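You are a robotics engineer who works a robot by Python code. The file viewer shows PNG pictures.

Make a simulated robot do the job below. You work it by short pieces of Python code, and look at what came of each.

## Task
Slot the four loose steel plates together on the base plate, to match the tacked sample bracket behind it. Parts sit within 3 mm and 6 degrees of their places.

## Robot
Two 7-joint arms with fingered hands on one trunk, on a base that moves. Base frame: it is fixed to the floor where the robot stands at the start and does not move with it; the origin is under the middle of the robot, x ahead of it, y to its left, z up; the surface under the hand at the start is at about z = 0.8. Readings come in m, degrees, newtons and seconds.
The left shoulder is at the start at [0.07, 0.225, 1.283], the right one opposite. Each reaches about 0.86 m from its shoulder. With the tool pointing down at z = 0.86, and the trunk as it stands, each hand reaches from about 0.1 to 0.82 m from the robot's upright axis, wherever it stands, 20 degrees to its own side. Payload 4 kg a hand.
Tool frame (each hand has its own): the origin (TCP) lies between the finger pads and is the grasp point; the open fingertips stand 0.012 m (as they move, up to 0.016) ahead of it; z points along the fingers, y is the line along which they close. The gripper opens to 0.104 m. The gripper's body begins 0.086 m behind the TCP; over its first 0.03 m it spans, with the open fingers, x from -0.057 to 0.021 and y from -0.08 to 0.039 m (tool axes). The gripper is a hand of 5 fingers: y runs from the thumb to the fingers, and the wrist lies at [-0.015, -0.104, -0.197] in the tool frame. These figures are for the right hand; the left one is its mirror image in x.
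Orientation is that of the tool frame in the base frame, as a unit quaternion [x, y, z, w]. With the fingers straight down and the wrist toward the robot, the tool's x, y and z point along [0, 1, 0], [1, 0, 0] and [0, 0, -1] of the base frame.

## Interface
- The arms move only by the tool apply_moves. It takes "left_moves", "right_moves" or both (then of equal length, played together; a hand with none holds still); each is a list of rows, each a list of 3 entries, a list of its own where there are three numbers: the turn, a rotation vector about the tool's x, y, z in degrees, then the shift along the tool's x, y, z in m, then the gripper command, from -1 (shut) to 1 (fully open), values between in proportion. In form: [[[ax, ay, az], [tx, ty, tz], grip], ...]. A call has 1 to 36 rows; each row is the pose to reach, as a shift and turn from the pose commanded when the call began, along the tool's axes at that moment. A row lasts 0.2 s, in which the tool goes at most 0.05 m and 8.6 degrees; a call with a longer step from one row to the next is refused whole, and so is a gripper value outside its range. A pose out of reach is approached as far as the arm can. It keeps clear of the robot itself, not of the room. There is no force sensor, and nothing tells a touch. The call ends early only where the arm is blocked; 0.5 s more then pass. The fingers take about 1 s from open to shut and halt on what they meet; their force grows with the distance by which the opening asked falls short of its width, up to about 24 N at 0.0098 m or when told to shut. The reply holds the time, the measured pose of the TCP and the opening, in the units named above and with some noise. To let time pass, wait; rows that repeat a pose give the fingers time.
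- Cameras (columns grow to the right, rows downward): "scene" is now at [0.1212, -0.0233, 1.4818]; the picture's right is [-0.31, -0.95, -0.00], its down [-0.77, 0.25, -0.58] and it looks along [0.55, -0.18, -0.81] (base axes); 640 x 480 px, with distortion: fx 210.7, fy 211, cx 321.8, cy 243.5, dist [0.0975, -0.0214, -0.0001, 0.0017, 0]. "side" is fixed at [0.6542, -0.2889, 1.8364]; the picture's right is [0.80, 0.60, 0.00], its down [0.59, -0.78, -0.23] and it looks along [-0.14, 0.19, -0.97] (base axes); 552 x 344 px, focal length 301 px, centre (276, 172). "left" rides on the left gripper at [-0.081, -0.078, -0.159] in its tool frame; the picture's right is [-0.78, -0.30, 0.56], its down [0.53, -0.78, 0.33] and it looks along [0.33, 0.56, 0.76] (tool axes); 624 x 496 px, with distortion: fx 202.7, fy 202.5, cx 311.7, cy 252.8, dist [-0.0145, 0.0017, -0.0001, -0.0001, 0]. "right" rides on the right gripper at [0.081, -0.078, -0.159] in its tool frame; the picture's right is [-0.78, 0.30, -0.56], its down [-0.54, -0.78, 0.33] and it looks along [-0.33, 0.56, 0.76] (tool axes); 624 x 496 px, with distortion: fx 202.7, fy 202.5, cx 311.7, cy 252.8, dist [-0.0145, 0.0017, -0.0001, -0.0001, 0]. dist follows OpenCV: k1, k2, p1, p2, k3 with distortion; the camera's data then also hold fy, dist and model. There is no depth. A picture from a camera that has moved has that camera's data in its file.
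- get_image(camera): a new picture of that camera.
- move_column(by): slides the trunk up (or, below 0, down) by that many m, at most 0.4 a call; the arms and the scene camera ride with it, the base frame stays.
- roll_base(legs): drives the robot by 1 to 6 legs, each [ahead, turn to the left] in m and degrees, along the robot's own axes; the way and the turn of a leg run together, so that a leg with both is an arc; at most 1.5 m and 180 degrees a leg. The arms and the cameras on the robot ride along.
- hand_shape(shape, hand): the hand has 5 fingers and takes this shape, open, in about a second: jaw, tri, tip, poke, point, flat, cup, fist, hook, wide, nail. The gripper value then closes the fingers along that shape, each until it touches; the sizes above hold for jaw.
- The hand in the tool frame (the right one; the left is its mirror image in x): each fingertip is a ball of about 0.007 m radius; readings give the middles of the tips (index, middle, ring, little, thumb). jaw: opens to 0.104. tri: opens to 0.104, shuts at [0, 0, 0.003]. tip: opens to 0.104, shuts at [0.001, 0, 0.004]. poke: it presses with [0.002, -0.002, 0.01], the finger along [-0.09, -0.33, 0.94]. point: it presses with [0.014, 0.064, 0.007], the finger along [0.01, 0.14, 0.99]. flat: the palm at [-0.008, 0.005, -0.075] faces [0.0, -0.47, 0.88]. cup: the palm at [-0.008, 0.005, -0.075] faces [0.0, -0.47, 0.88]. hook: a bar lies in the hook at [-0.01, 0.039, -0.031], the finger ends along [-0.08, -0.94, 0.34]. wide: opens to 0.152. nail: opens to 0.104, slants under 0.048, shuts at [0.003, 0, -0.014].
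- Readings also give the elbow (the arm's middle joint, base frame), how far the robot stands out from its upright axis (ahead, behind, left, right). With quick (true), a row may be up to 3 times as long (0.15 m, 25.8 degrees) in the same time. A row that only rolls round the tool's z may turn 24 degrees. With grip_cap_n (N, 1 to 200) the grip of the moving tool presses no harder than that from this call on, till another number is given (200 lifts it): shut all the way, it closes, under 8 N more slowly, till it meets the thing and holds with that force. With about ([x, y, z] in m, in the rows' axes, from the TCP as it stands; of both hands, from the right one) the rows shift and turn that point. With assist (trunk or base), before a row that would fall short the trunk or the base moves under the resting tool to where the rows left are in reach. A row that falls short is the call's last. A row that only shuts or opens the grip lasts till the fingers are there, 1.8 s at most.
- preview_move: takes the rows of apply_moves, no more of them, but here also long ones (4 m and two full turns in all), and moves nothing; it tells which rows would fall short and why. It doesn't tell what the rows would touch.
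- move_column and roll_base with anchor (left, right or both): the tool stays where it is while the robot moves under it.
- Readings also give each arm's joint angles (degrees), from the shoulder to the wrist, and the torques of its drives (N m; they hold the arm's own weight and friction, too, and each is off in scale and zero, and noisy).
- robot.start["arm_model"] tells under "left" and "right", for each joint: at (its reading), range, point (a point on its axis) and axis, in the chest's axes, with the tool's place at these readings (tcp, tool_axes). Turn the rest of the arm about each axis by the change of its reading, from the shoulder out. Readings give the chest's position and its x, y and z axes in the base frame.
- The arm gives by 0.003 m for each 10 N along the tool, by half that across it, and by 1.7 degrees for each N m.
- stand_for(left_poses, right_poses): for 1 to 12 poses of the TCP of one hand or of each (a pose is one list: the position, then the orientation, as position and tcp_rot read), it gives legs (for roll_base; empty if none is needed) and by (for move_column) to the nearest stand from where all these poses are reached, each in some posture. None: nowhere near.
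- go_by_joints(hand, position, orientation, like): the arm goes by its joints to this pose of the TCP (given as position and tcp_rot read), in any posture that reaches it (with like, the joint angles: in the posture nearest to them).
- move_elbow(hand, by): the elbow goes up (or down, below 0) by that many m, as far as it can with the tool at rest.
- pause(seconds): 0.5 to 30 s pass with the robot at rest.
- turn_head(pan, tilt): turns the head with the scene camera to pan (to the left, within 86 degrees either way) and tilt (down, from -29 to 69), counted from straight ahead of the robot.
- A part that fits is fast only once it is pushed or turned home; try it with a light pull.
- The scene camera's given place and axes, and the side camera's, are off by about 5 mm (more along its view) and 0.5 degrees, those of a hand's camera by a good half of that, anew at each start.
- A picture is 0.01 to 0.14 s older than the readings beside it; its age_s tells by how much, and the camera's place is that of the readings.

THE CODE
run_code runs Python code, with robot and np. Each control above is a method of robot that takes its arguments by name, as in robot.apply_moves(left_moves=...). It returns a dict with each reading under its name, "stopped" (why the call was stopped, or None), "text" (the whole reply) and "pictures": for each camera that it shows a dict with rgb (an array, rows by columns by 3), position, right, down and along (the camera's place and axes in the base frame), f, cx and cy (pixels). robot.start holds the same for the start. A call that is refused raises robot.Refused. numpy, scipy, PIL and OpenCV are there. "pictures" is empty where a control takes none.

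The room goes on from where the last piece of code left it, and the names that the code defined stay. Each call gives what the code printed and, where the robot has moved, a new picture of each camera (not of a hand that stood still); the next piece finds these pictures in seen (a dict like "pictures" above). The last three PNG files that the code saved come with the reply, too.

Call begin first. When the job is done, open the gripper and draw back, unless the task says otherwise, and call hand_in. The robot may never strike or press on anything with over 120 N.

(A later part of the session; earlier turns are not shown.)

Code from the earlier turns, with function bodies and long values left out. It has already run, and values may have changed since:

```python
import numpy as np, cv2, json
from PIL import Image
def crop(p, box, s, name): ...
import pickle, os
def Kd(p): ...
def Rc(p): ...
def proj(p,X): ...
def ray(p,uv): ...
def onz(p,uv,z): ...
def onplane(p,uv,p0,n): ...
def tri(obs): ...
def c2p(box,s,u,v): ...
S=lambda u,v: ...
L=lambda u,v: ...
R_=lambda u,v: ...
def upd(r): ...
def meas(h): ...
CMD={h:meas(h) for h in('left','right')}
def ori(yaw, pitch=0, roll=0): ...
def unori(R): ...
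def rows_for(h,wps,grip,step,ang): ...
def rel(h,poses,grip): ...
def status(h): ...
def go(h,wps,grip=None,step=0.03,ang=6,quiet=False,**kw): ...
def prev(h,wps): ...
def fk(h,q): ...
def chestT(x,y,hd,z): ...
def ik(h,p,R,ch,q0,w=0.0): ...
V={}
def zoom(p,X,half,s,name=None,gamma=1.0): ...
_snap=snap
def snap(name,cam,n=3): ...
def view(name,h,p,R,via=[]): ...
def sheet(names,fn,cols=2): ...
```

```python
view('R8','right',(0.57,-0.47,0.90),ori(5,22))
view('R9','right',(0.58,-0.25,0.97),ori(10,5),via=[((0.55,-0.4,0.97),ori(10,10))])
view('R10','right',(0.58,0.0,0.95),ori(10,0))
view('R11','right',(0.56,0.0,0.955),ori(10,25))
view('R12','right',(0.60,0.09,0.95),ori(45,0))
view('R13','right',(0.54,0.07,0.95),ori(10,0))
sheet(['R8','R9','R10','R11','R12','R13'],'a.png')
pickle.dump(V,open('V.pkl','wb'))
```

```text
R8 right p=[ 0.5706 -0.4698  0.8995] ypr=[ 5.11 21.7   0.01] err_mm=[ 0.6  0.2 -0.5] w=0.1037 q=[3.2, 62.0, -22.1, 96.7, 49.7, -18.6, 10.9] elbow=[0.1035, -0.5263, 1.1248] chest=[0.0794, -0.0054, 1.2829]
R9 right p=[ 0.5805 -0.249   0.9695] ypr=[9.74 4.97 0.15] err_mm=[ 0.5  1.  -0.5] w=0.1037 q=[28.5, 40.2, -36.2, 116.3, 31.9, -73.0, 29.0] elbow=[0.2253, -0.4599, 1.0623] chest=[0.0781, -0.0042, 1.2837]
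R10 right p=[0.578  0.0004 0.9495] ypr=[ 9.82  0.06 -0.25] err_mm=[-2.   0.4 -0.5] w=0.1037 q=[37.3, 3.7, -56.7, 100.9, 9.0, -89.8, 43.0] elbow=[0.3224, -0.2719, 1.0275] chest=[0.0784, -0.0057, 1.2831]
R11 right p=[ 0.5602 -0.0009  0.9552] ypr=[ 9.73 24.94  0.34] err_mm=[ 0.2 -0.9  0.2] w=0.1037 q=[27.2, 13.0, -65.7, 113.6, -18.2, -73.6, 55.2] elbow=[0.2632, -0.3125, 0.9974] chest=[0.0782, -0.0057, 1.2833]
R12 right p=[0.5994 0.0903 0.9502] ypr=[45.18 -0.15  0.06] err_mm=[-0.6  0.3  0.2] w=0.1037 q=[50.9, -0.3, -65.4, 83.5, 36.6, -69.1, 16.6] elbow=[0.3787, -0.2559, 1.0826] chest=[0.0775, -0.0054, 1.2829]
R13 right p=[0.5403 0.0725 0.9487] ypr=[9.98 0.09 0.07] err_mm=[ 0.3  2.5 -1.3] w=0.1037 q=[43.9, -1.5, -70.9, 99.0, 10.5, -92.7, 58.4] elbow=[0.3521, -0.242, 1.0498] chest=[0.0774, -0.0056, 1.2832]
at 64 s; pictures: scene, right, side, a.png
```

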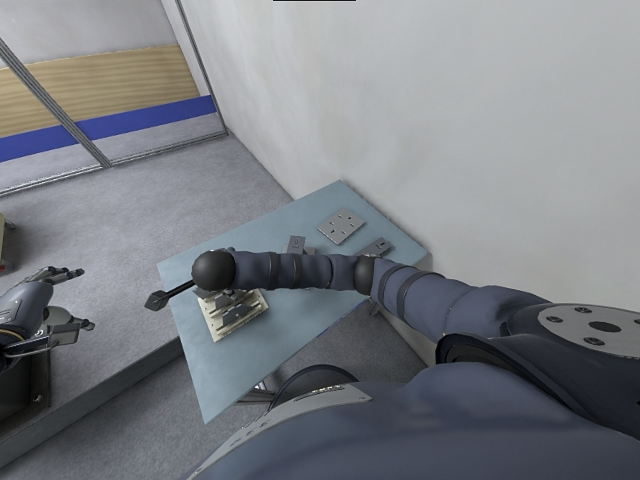

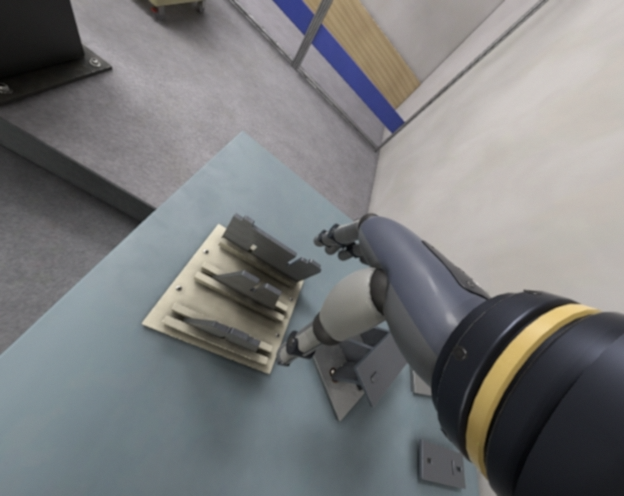

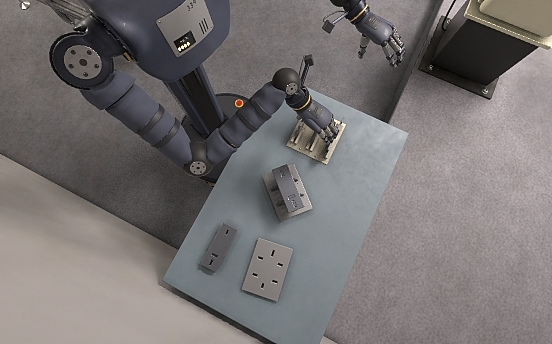

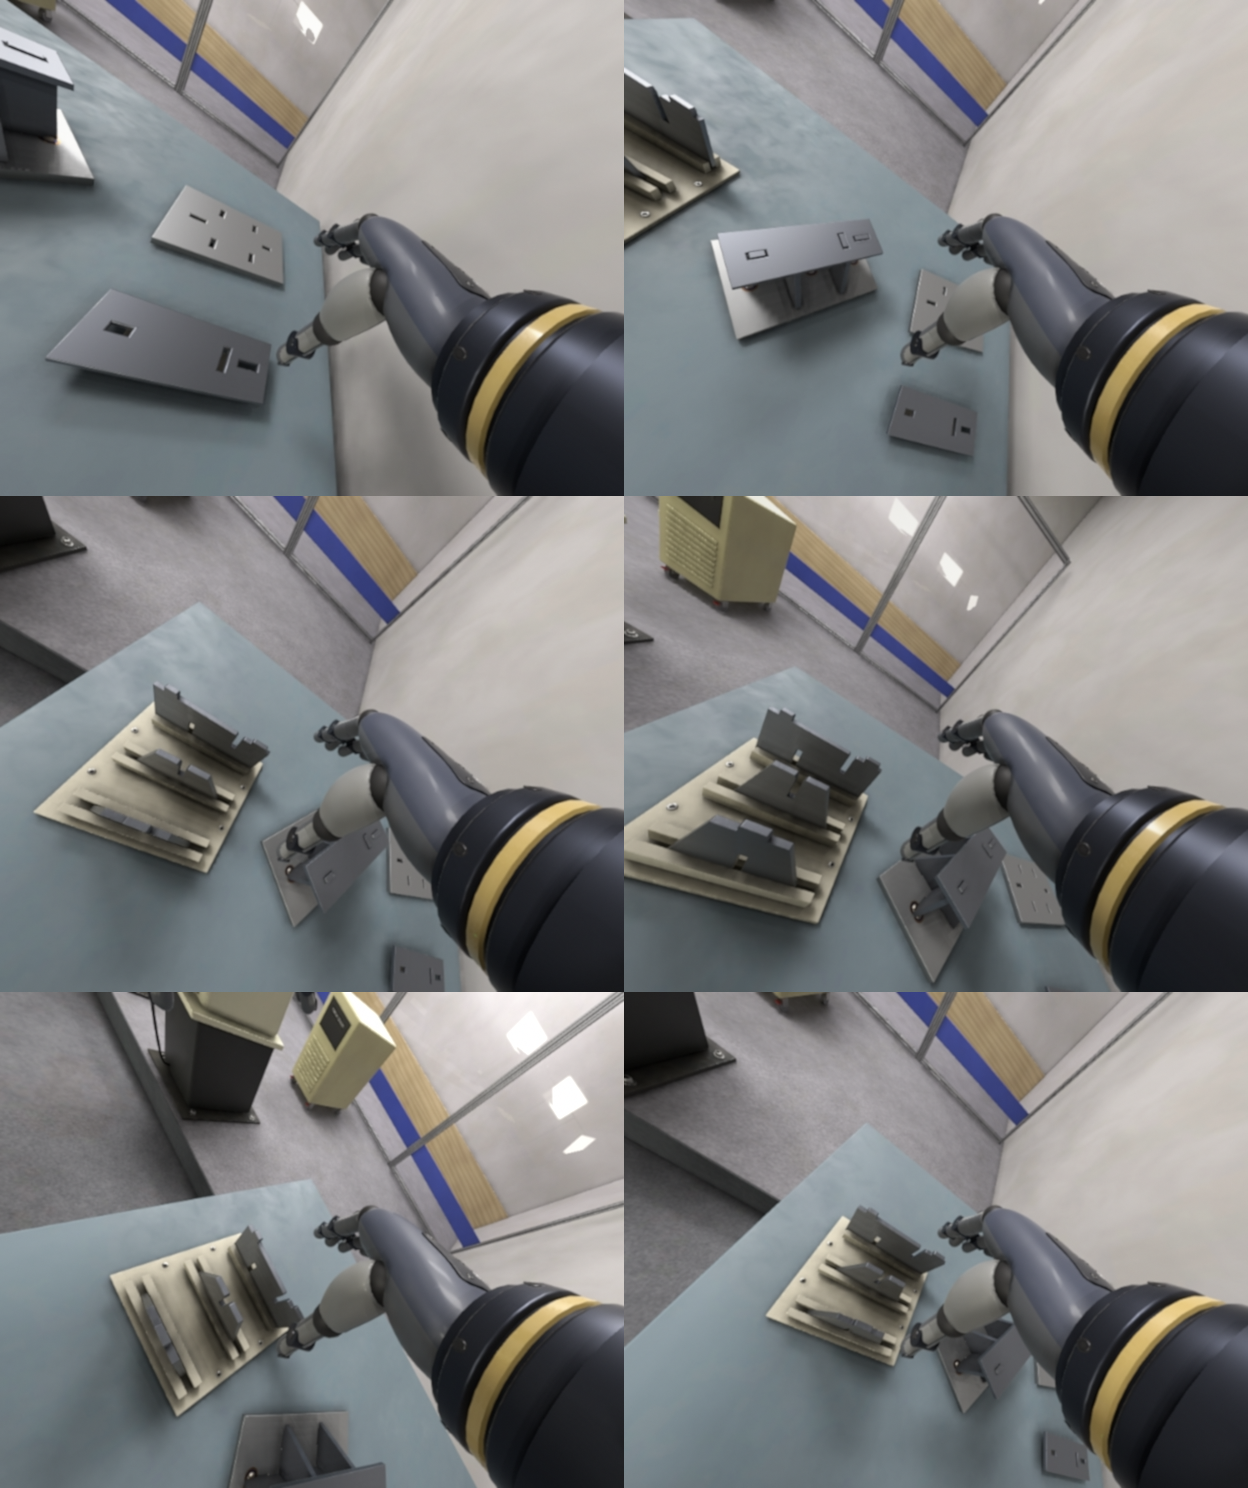

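```python
lib=r'''
import numpy as np, cv2
from scipy.spatial.transform import Rotation as Rot
from scipy.optimize import least_squares
from scipy.ndimage import map_coordinates, gaussian_filter
def rotv(v): return cv2.Rodrigues(np.array(v,float))[0]
def Rz(d):
    a=np.radians(d); c,s=np.cos(a),np.sin(a); return np.array([[c,-s,0],[s,c,0],[0,0,1.]])
'''
exec(lib)
# nominal mount from readings
MOUNT={}
for h in('left','right'):
    ts=[];Rs=[]
    for n,p in V.items():
        if p['cam']==h:
            t,R=p['tcp'][h]; ts.append(R.inv().apply(p['position']-t)); Rs.append((R.inv()*Rot.from_matrix(Rc(p).T)).as_quat(canonical=True))
    print(h,np.mean(ts,0),np.std(ts,0),np.std(Rs,0))
    MOUNT[h]=(np.mean(ts,0),Rot.from_quat(Rs).mean().as_matrix())
# parameters in mm / degrees
TH={}; PR={}
def par(n,v,s=None):
    TH[n]=float(v); PR[n]=(float(v),s)
for h in('left','right'):
    for i in range(3): par(f'{h}.t{i}',0,3); par(f'{h}.r{i}',0,0.4)
def addview(n):
    for i in range(3): par(f'{n}.t{i}',0,0.7); par(f'{n}.r{i}',0,0.15)
def tcp_of(n,T=None):
    T=T or TH; p=V[n]; h=p['cam']; t,R=p['tcp'][h]; R=R.as_matrix()
    return t+np.array([T[f'{n}.t{i}'] for i in range(3)])/1000, rotv(np.radians([T[f'{n}.r{i}'] for i in range(3)]))@R
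def cam(n,T=None):
    T=T or TH; p=V[n]; h=p['cam']; t,R=tcp_of(n,T)
    mt=MOUNT[h][0]+np.array([T[f'{h}.t{i}'] for i in range(3)])/1000
    mR=MOUNT[h][1]@rotv(np.radians([T[f'{h}.r{i}'] for i in range(3)]))
    C=R@mR
    q=dict(p); q.update(position=t+R@mt,right=C[:,0],down=C[:,1],along=C[:,2]); return q
HV=[n for n in V if V[n]['cam'] in('left','right')]
for n in HV: addview(n)
def rectpar(o,x,y,z,yaw,W,L):
    for k,v in zip(['x','y','z','yaw','W','L'],[x,y,z,yaw,W,L]): par(f'{o}.{k}',v)
rectpar('base',678,-366,815,19,120,165); rectpar('cap',510,-407,830,10,52,148); rectpar('rack',541,88,810,10,156,140)
def corner(o,i,T):
    sx,sy=[(-1,1),(1,1),(1,-1),(-1,-1)][i]
    return (np.array([T[o+'.x'],T[o+'.y'],T[o+'.z']])+Rz(T[o+'.yaw'])@np.array([sx*T[o+'.W']/2,sy*T[o+'.L']/2,0]))/1000
B1,B2,B3,B4=[('base',i) for i in range(4)]; C1,C2,C3,C4=[('cap',i) for i in range(4)]
K4,K3,K2,K1=[('rack',i) for i in range(4)]
OB={'L8':{B2:(418,316),B1:(565,322),B4:(521,194),B3:(420,219)},
'L9':{B2:(397,358),B1:(521,349),B4:(466,241),B3:(391,267)},
'L10':{B2:(449,296),B1:(597,334),B4:(613,188),B3:(478,193)},
'L7':{B2:(374,214),B1:(446,189),B4:(428,131),B3:(371,160),C2:(508,164),C1:(568,148),C4:(537,82),C3:(490,100)},
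'R2':{B2:(244,143),B1:(214,195),C2:(184,236),C1:(149,274),C3:(294,298)},
'R3':{B2:(209,199),B1:(128,286),B3:(318,270)},
'R4':{B2:(101,270),B3:(272,314),B4:(268,435)},
'R5':{B2:(128,279),B1:(167,403),B3:(280,244),B4:(310,324)},
'R6':{B2:(138,336),B1:(254,380),B3:(234,211),B4:(303,258)},
'R7':{B2:(22,199),B1:(137,281),B3:(178,139),B4:(243,201),C2:(196,327),C1:(230,358),C3:(288,252),C4:(308,275)},
'R8':{B2:(186,185),B1:(151,237),B3:(283,231),B4:(283,283),C2:(111,289),C1:(46,356),C3:(271,343),C4:(266,404)},
'L3':{K4:(420,422),K2:(471,240),K3:(366,301)},
'L4':{K4:(394,433),K1:(554,371),K2:(433,247),K3:(339,319)},
'L5':{K1:(530,315),K4:(495,493),K2:(379,277)},
'R10':{K4:(34,315),K1:(206,375),K2:(264,266),K3:(152,207)},
'R12':{K4:(110,284),K1:(178,421)},
'R13':{K4:(142,323),K1:(269,373),K3:(219,224),K2:(304,281)}}
names=[k for k in TH if k.split('.')[0] in list(OB)+['left','right','base','cap','rack']]
def f(x):
    T=dict(TH); T.update(zip(names,x)); r=[]
    for n,ob in OB.items():
        c=cam(n,T); r+=list((proj(c,[corner(*k,T) for k in ob])-np.array(list(ob.values()))).ravel()/0.8)
    r+=[(T[k]-PR[k][0])/PR[k][1] for k in names if PR[k][1]]
    return np.array(r)
s=least_squares(f,[TH[k] for k in names],loss='soft_l1',f_scale=2,max_nfev=30)
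TH.update(zip(names,s.x))
def show(pre): print({k:round(v,2) for k,v in TH.items() if k.startswith(pre)})
for o in['left.','right.','base.','cap.','rack.']: show(o)
print(np.std(s.fun))
```

```text
left [-0.0808 -0.0773 -0.1598] [0.0008 0.0008 0.001 ] [0.0005 0.0005 0.0002 0.0006]
right [ 0.0809 -0.0783 -0.1596] [0.0008 0.0008 0.001 ] [0.0007 0.0005 0.0003 0.0004]
{'left.t0': np.float64(-2.62), 'left.r0': np.float64(-0.21), 'left.t1': np.float64(-6.11), 'left.r1': np.float64(0.06), 'left.t2': np.float64(-0.09), 'left.r2': np.float64(-0.18)}
{'right.t0': np.float64(-0.19), 'right.r0': np.float64(-0.27), 'right.t1': np.float64(-1.95), 'right.r1': np.float64(-0.05), 'right.t2': np.float64(-0.67), 'right.r2': np.float64(0.41)}
{'base.x': np.float64(680.66), 'base.y': np.float64(-375.06), 'base.z': np.float64(809.11), 'base.yaw': np.float64(18.45), 'base.W': np.float64(120.38), 'base.L': np.float64(170.28)}
{'cap.x': np.float64(511.65), 'cap.y': np.float64(-414.62), 'cap.z': np.float64(818.63), 'cap.yaw': np.float64(9.68), 'cap.W': np.float64(53.07), 'cap.L': np.float64(152.71)}
{'rack.x': np.float64(540.56), 'rack.y': np.float64(100.23), 'rack.z': np.float64(807.82), 'rack.yaw': np.float64(9.95), 'rack.W': np.float64(156.22), 'rack.L': np.float64(167.27)}
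1.1196049883253092
at 64 s; pictures: none, as the robot has not moved
```

```python
def tcp_from_cam(p):
    h=p['cam']; R=Rc(p).T@MOUNT[h][1].T; return np.array(p['position'])-R@MOUNT[h][0],R
for n in HV:
    p=V[n]; h=p['cam']; t,R=tcp_from_cam(p); tc,Rcm=p['cmd'][h]; tm,Rm=p['tcp'][h]
    print(n,'cam-cmd',np.round((t-tc)*1000,1),np.round((Rot.from_matrix(R)*Rcm.inv()).as_rotvec(degrees=True),2),' read-cmd',np.round((tm-tc)*1000,1),np.round((Rm*Rcm.inv()).as_rotvec(degrees=True),2), 'BA',np.round((tcp_of(n)[0]-tc)*1000,1))
```

```text
L2 cam-cmd [-1.2 -1.1  0.6] [ 0.06  0.06 -0.06]  read-cmd [0. 0. 0.] [0. 0. 0.] BA [0. 0. 0.]
R1 cam-cmd [0.5 0.6 0.1] [-0.03  0.03 -0.03]  read-cmd [0. 0. 0.] [0. 0. 0.] BA [0. 0. 0.]
L3 cam-cmd [-0.1 -1.2 -0.9] [-0.11  0.07 -0.04]  read-cmd [-0.6  0.3  0.4] [-0.1  -0.01 -0.04] BA [-0.8  0.9  0.1]
L4 cam-cmd [ 0.4  1.8 -1. ] [ 0.2  -0.06  0.17]  read-cmd [-0.1  1.2 -1.5] [ 0.2  -0.07  0.03] BA [-0.   1.1 -1.4]
L5 cam-cmd [-1.3  0.3  0.7] [0.12 0.05 0.28]  read-cmd [-2.1  1.4 -0.5] [0.2  0.11 0.28] BA [-2.4  1.5 -0.6]
L6 cam-cmd [-0.6  0.7  0. ] [ 0.09 -0.06  0.21]  read-cmd [-1.   0.2  0. ] [ 0.13 -0.13  0.31] BA [-1.   0.2  0. ]
L7 cam-cmd [-1.7  1.   1.6] [ 0.27 -0.01  0.01]  read-cmd [-1.5  0.6  1. ] [ 0.33  0.09 -0.1 ] BA [-1.4  0.4  1.3]
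L8 cam-cmd [-1.8  1.3 -0.6] [ 0.31  0.21 -0.17]  read-cmd [-1.4  0.4  0.6] [ 0.28  0.17 -0.21] BA [-1.5  0.6  0.5]
L9 cam-cmd [-1.   3.1  0.5] [ 0.16 -0.05  0.13]  read-cmd [-1.2  2.3  0.1] [ 0.11 -0.05  0.21] BA [-1.9  2.2  0.1]
L10 cam-cmd [-1.1 -0.1 -1. ] [-0.2  -0.05  0.2 ]  read-cmd [-3.1 -0.1  0.6] [-0.21 -0.    0.23] BA [-2.6 -0.3  0.5]
R2 cam-cmd [-0.9 -0.7  0.2] [-0.09 -0.17  0.27]  read-cmd [-0.3 -1.1  1.2] [-0.22 -0.26  0.3 ] BA [-0.1 -1.6  1.7]
R3 cam-cmd [ 0.1 -0.6  0.5] [-0.12  0.16 -0.2 ]  read-cmd [0.7 0.3 0.3] [-0.12  0.23 -0.2 ] BA [-0.1  0.  -0. ]
R4 cam-cmd [ 1.7 -1.5  1.5] [ 0.18 -0.07 -0.07]  read-cmd [ 1.8 -1.1 -0.1] [ 0.07 -0.12 -0.22] BA [ 2.2 -1.1  0.6]
R5 cam-cmd [-0.   1.5  0.4] [ 0.   -0.14  0.19]  read-cmd [-0.2  1.1  1.9] [-0.04 -0.16  0.26] BA [0.2 1.3 1.7]
R6 cam-cmd [ 0.5  1.4 -0.7] [ 0.14 -0.02  0.12]  read-cmd [1.7 0.3 0.4] [0.11 0.02 0.23] BA [1.7 0.7 0.2]
R7 cam-cmd [0.4 3.7 0.8] [ 0.1  -0.19 -0.05]  read-cmd [-0.7  2.4 -1.4] [ 0.17 -0.19 -0.09] BA [-0.5  2.4 -1.7]
R8 cam-cmd [ 1.3  0.5 -0.5] [-0.05  0.27  0.07]  read-cmd [ 0.6  0.2 -0.5] [-0.02  0.3   0.12] BA [ 0.4  0.7 -0.7]
R9 cam-cmd [ 0.6  1.6 -0.5] [ 0.06 -0.   -0.18]  read-cmd [ 0.5  1.  -0.5] [ 0.14  0.05 -0.25] BA [ 0.5  1.  -0.5]
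R10 cam-cmd [-0.7  1.1 -1.3] [-0.33 -0.02 -0.18]  read-cmd [-2.   0.4 -0.5] [-0.24 -0.1  -0.18] BA [-1.6  0.3 -0.6]
R11 cam-cmd [ 0.8 -1.5  0.9] [ 0.31  0.17 -0.1 ]  read-cmd [ 0.2 -0.9  0.2] [ 0.3   0.11 -0.13] BA [ 0.2 -0.9  0.2]
R12 cam-cmd [-0.4 -0.6 -0.4] [-0.06  0.15  0.21]  read-cmd [-0.6  0.3  0.2] [-0.06  0.15  0.18] BA [-0.8  0.1  0.4]
R13 cam-cmd [ 0.5  1.2 -0.3] [ 0.01 -0.23 -0.03]  read-cmd [ 0.3  2.5 -1.3] [ 0.09 -0.07 -0.02] BA [ 0.6  2.2 -1.1]
at 64 s; pictures: none, as the robot has not moved
```

```python
def prior_pose(n):
    p=V[n]; h=p['cam']; t1,R1=tcp_from_cam(p); t2,R2=p['tcp'][h]
    R=Rot.from_quat([Rot.from_matrix(R1).as_quat(),R2.as_quat()]).mean([0.6,0.4]).as_matrix()
    p['prior']=((t1+t2)/2,R)
def addview(n):
    prior_pose(n)
    for i in range(3): par(f'{n}.t{i}',0,0.45); par(f'{n}.r{i}',0,0.05)
def tcp_of(n,T=None):
    T=T or TH; t,R=V[n]['prior']
    return t+np.array([T[f'{n}.t{i}'] for i in range(3)])/1000, rotv(np.radians([T[f'{n}.r{i}'] for i in range(3)]))@R
for n in HV: addview(n)
s=least_squares(f,[TH[k] for k in names],loss='soft_l1',f_scale=2,max_nfev=30); TH.update(zip(names,map(float,s.x)))
def show(*pres):
    for pre in pres: print(pre,{k[len(pre):]:round(float(v),2) for k,v in TH.items() if k.startswith(pre)})
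show('left.','right.','base.','cap.','rack.'); print(np.std(s.fun))
def rectify(n,o,eu,ev,ur,vr,res=6,gamma=0.8,grid=10):
    # o in mm; u to the right, v up
    c=cam(n); us=np.arange(ur[0],ur[1],1/res); vs=np.arange(vr[1],vr[0],-1/res)
    U,W=np.meshgrid(us,vs); X=(np.array(o)+U[...,None]*np.array(eu)+W[...,None]*np.array(ev))/1000
    uv=proj(c,X.reshape(-1,3)).reshape(U.shape+(2,)).astype(np.float32)
    im=cv2.remap(V[n]['f32'],uv[...,0],uv[...,1],cv2.INTER_CUBIC)
    im=(255*(im/255).clip(0,1)**gamma).astype(np.uint8).copy()
    if grid:
        for u in range(int(np.ceil(ur[0]/grid))*grid,int(ur[1]),grid):
            x=int((u-ur[0])*res); cv2.putText(im,str(u),(x-10,im.shape[0]-4),0,0.35,(255,255,0),1)
            for v in range(int(np.ceil(vr[0]/grid))*grid,int(vr[1]),grid):
                y=int((vr[1]-v)*res); im[max(y-1,0):y+1,max(x-1,0):x+1]=(255,0,0)
        for v in range(int(np.ceil(vr[0]/grid))*grid,int(vr[1]),grid):
            cv2.putText(im,str(v),(2,int((vr[1]-v)*res)+4),0,0.35,(255,255,0),1)
    cv2.putText(im,n,(40,16),0,0.6,(255,0,0),2)
    return im
def frame(o,T=None):
    T=T or TH; return np.array([T[o+'.x'],T[o+'.y'],T[o+'.z']]),Rz(T[o+'.yaw'])
o,R=frame('base')
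Image.fromarray(np.vstack([rectify(n,o,-R[:,1],R[:,0],(-92,92),(-50,50)) for n in['L10','R4']])).save('a.png')
o,R=frame('cap')
Image.fromarray(np.vstack([rectify(n,o,-R[:,1],R[:,0],(-92,92),(-35,35)) for n in['L7','R8','R2']])).save('b.png')
o,R=frame('rack')
Image.fromarray(np.hstack([rectify(n,o+[0,0,12],-R[:,1],R[:,0],(-90,90),(-90,90),res=4) for n in['L5','L4']])).save('c.png')
```

```text
left. {'t0': -1.95, 'r0': -0.19, 't1': -6.06, 'r1': 0.16, 't2': -0.12, 'r2': -0.25}
right. {'t0': 0.81, 'r0': -0.31, 't1': -1.86, 'r1': 0.12, 't2': -0.24, 'r2': 0.34}
base. {'x': 680.97, 'y': -374.89, 'z': 808.87, 'yaw': 18.44, 'W': 120.28, 'L': 170.42}
cap. {'x': 511.86, 'y': -414.33, 'z': 818.57, 'yaw': 9.67, 'W': 52.98, 'L': 152.63}
rack. {'x': 541.25, 'y': 99.87, 'z': 807.03, 'yaw': 9.97, 'W': 156.75, 'L': 167.5}
1.1814959739760817
at 64 s; pictures: a.png, b.png, c.png
```

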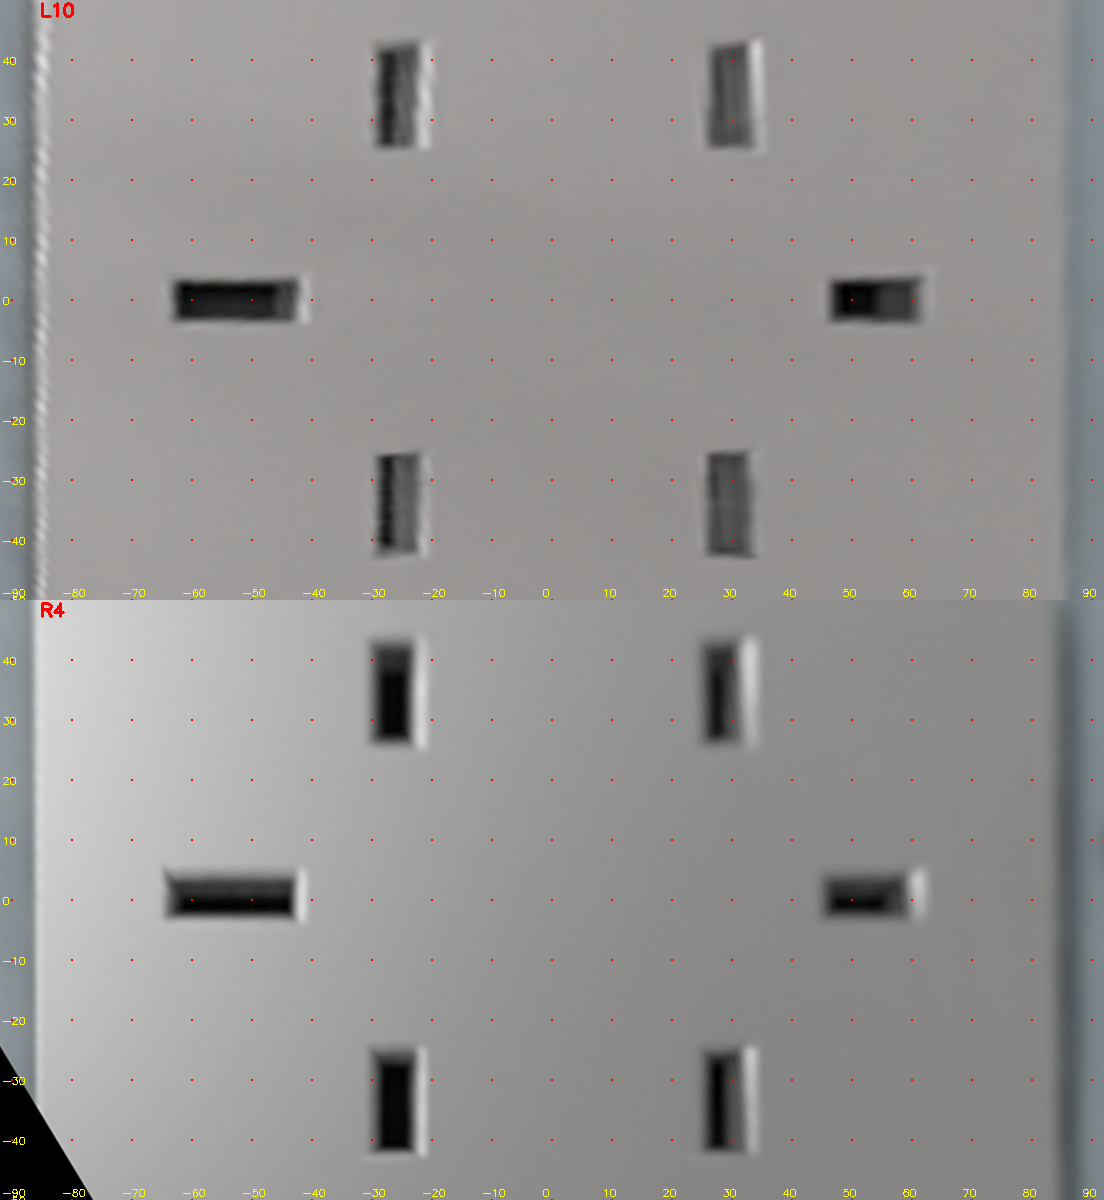

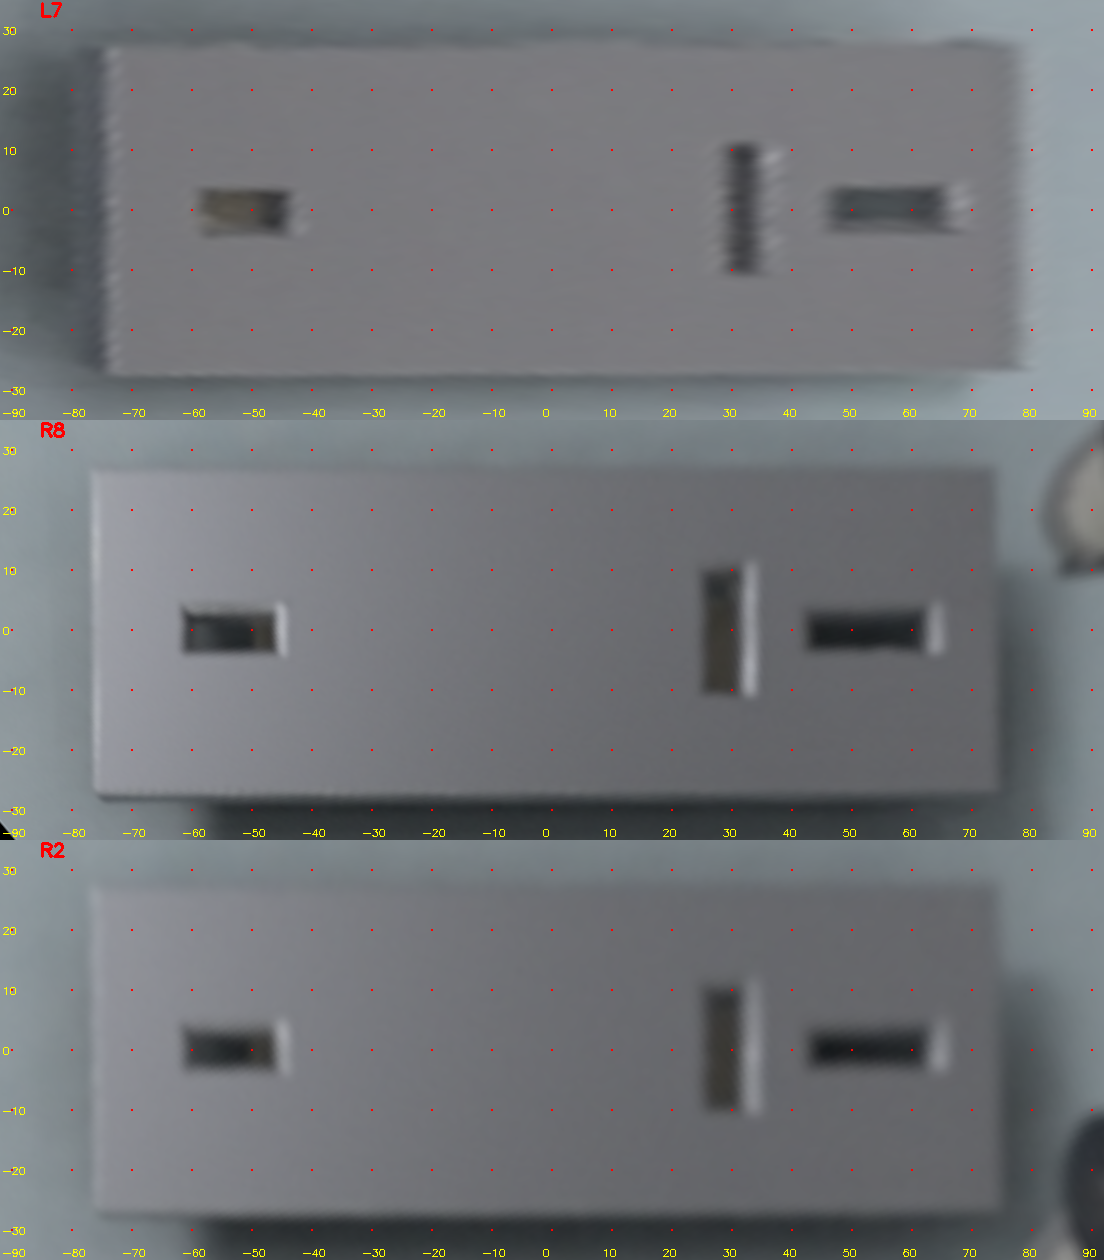

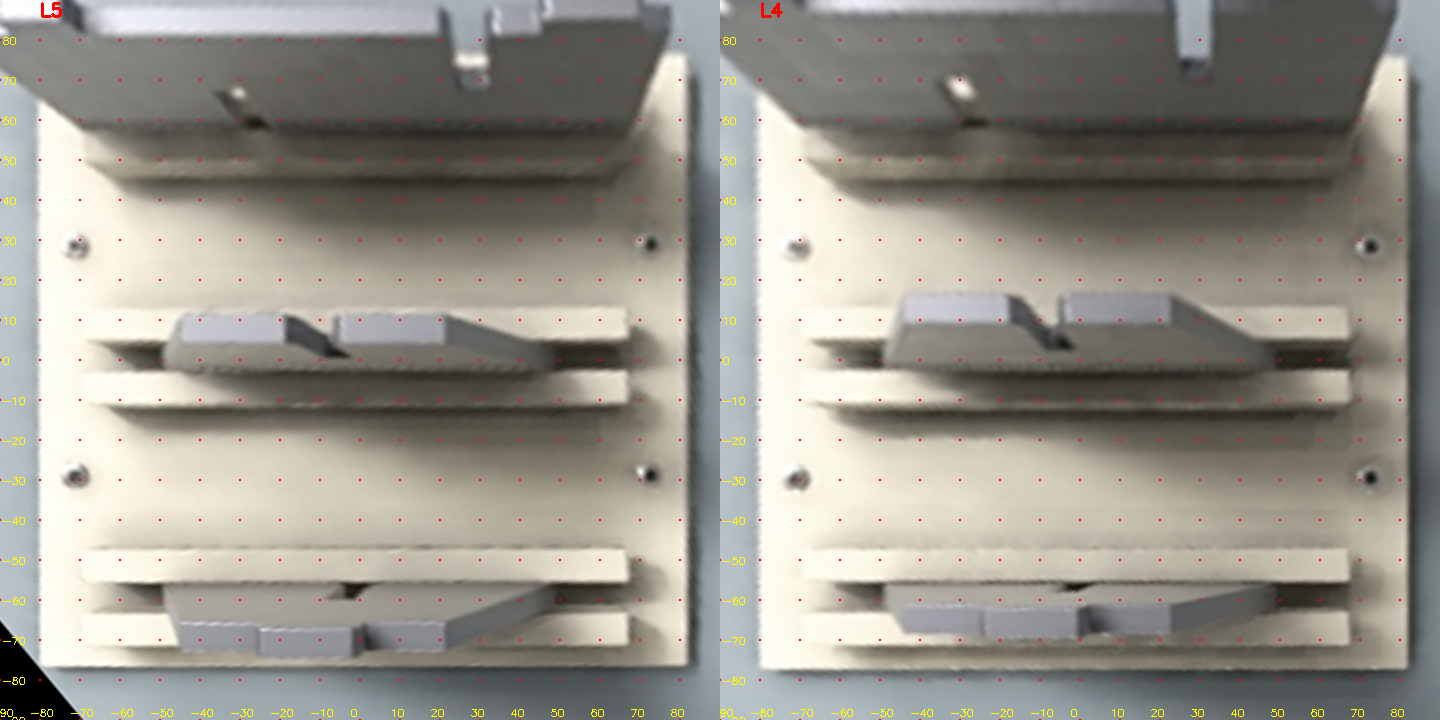

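```python
o,R=frame('rack'); o0=o.copy(); o0[2]=800
for fn,v,ns in[('a.png',-62,['L3','R11']),('b.png',-2,['L3','R11']),('c.png',58,['L3','L2'])]:
    Image.fromarray(np.vstack([rectify(n,o0+R[:,0]*v,-R[:,1],[0,0,1],(-85,85),(0,90),res=7) for n in ns])).save(fn)
```

```text
at 64 s; pictures: a.png, b.png, c.png
```

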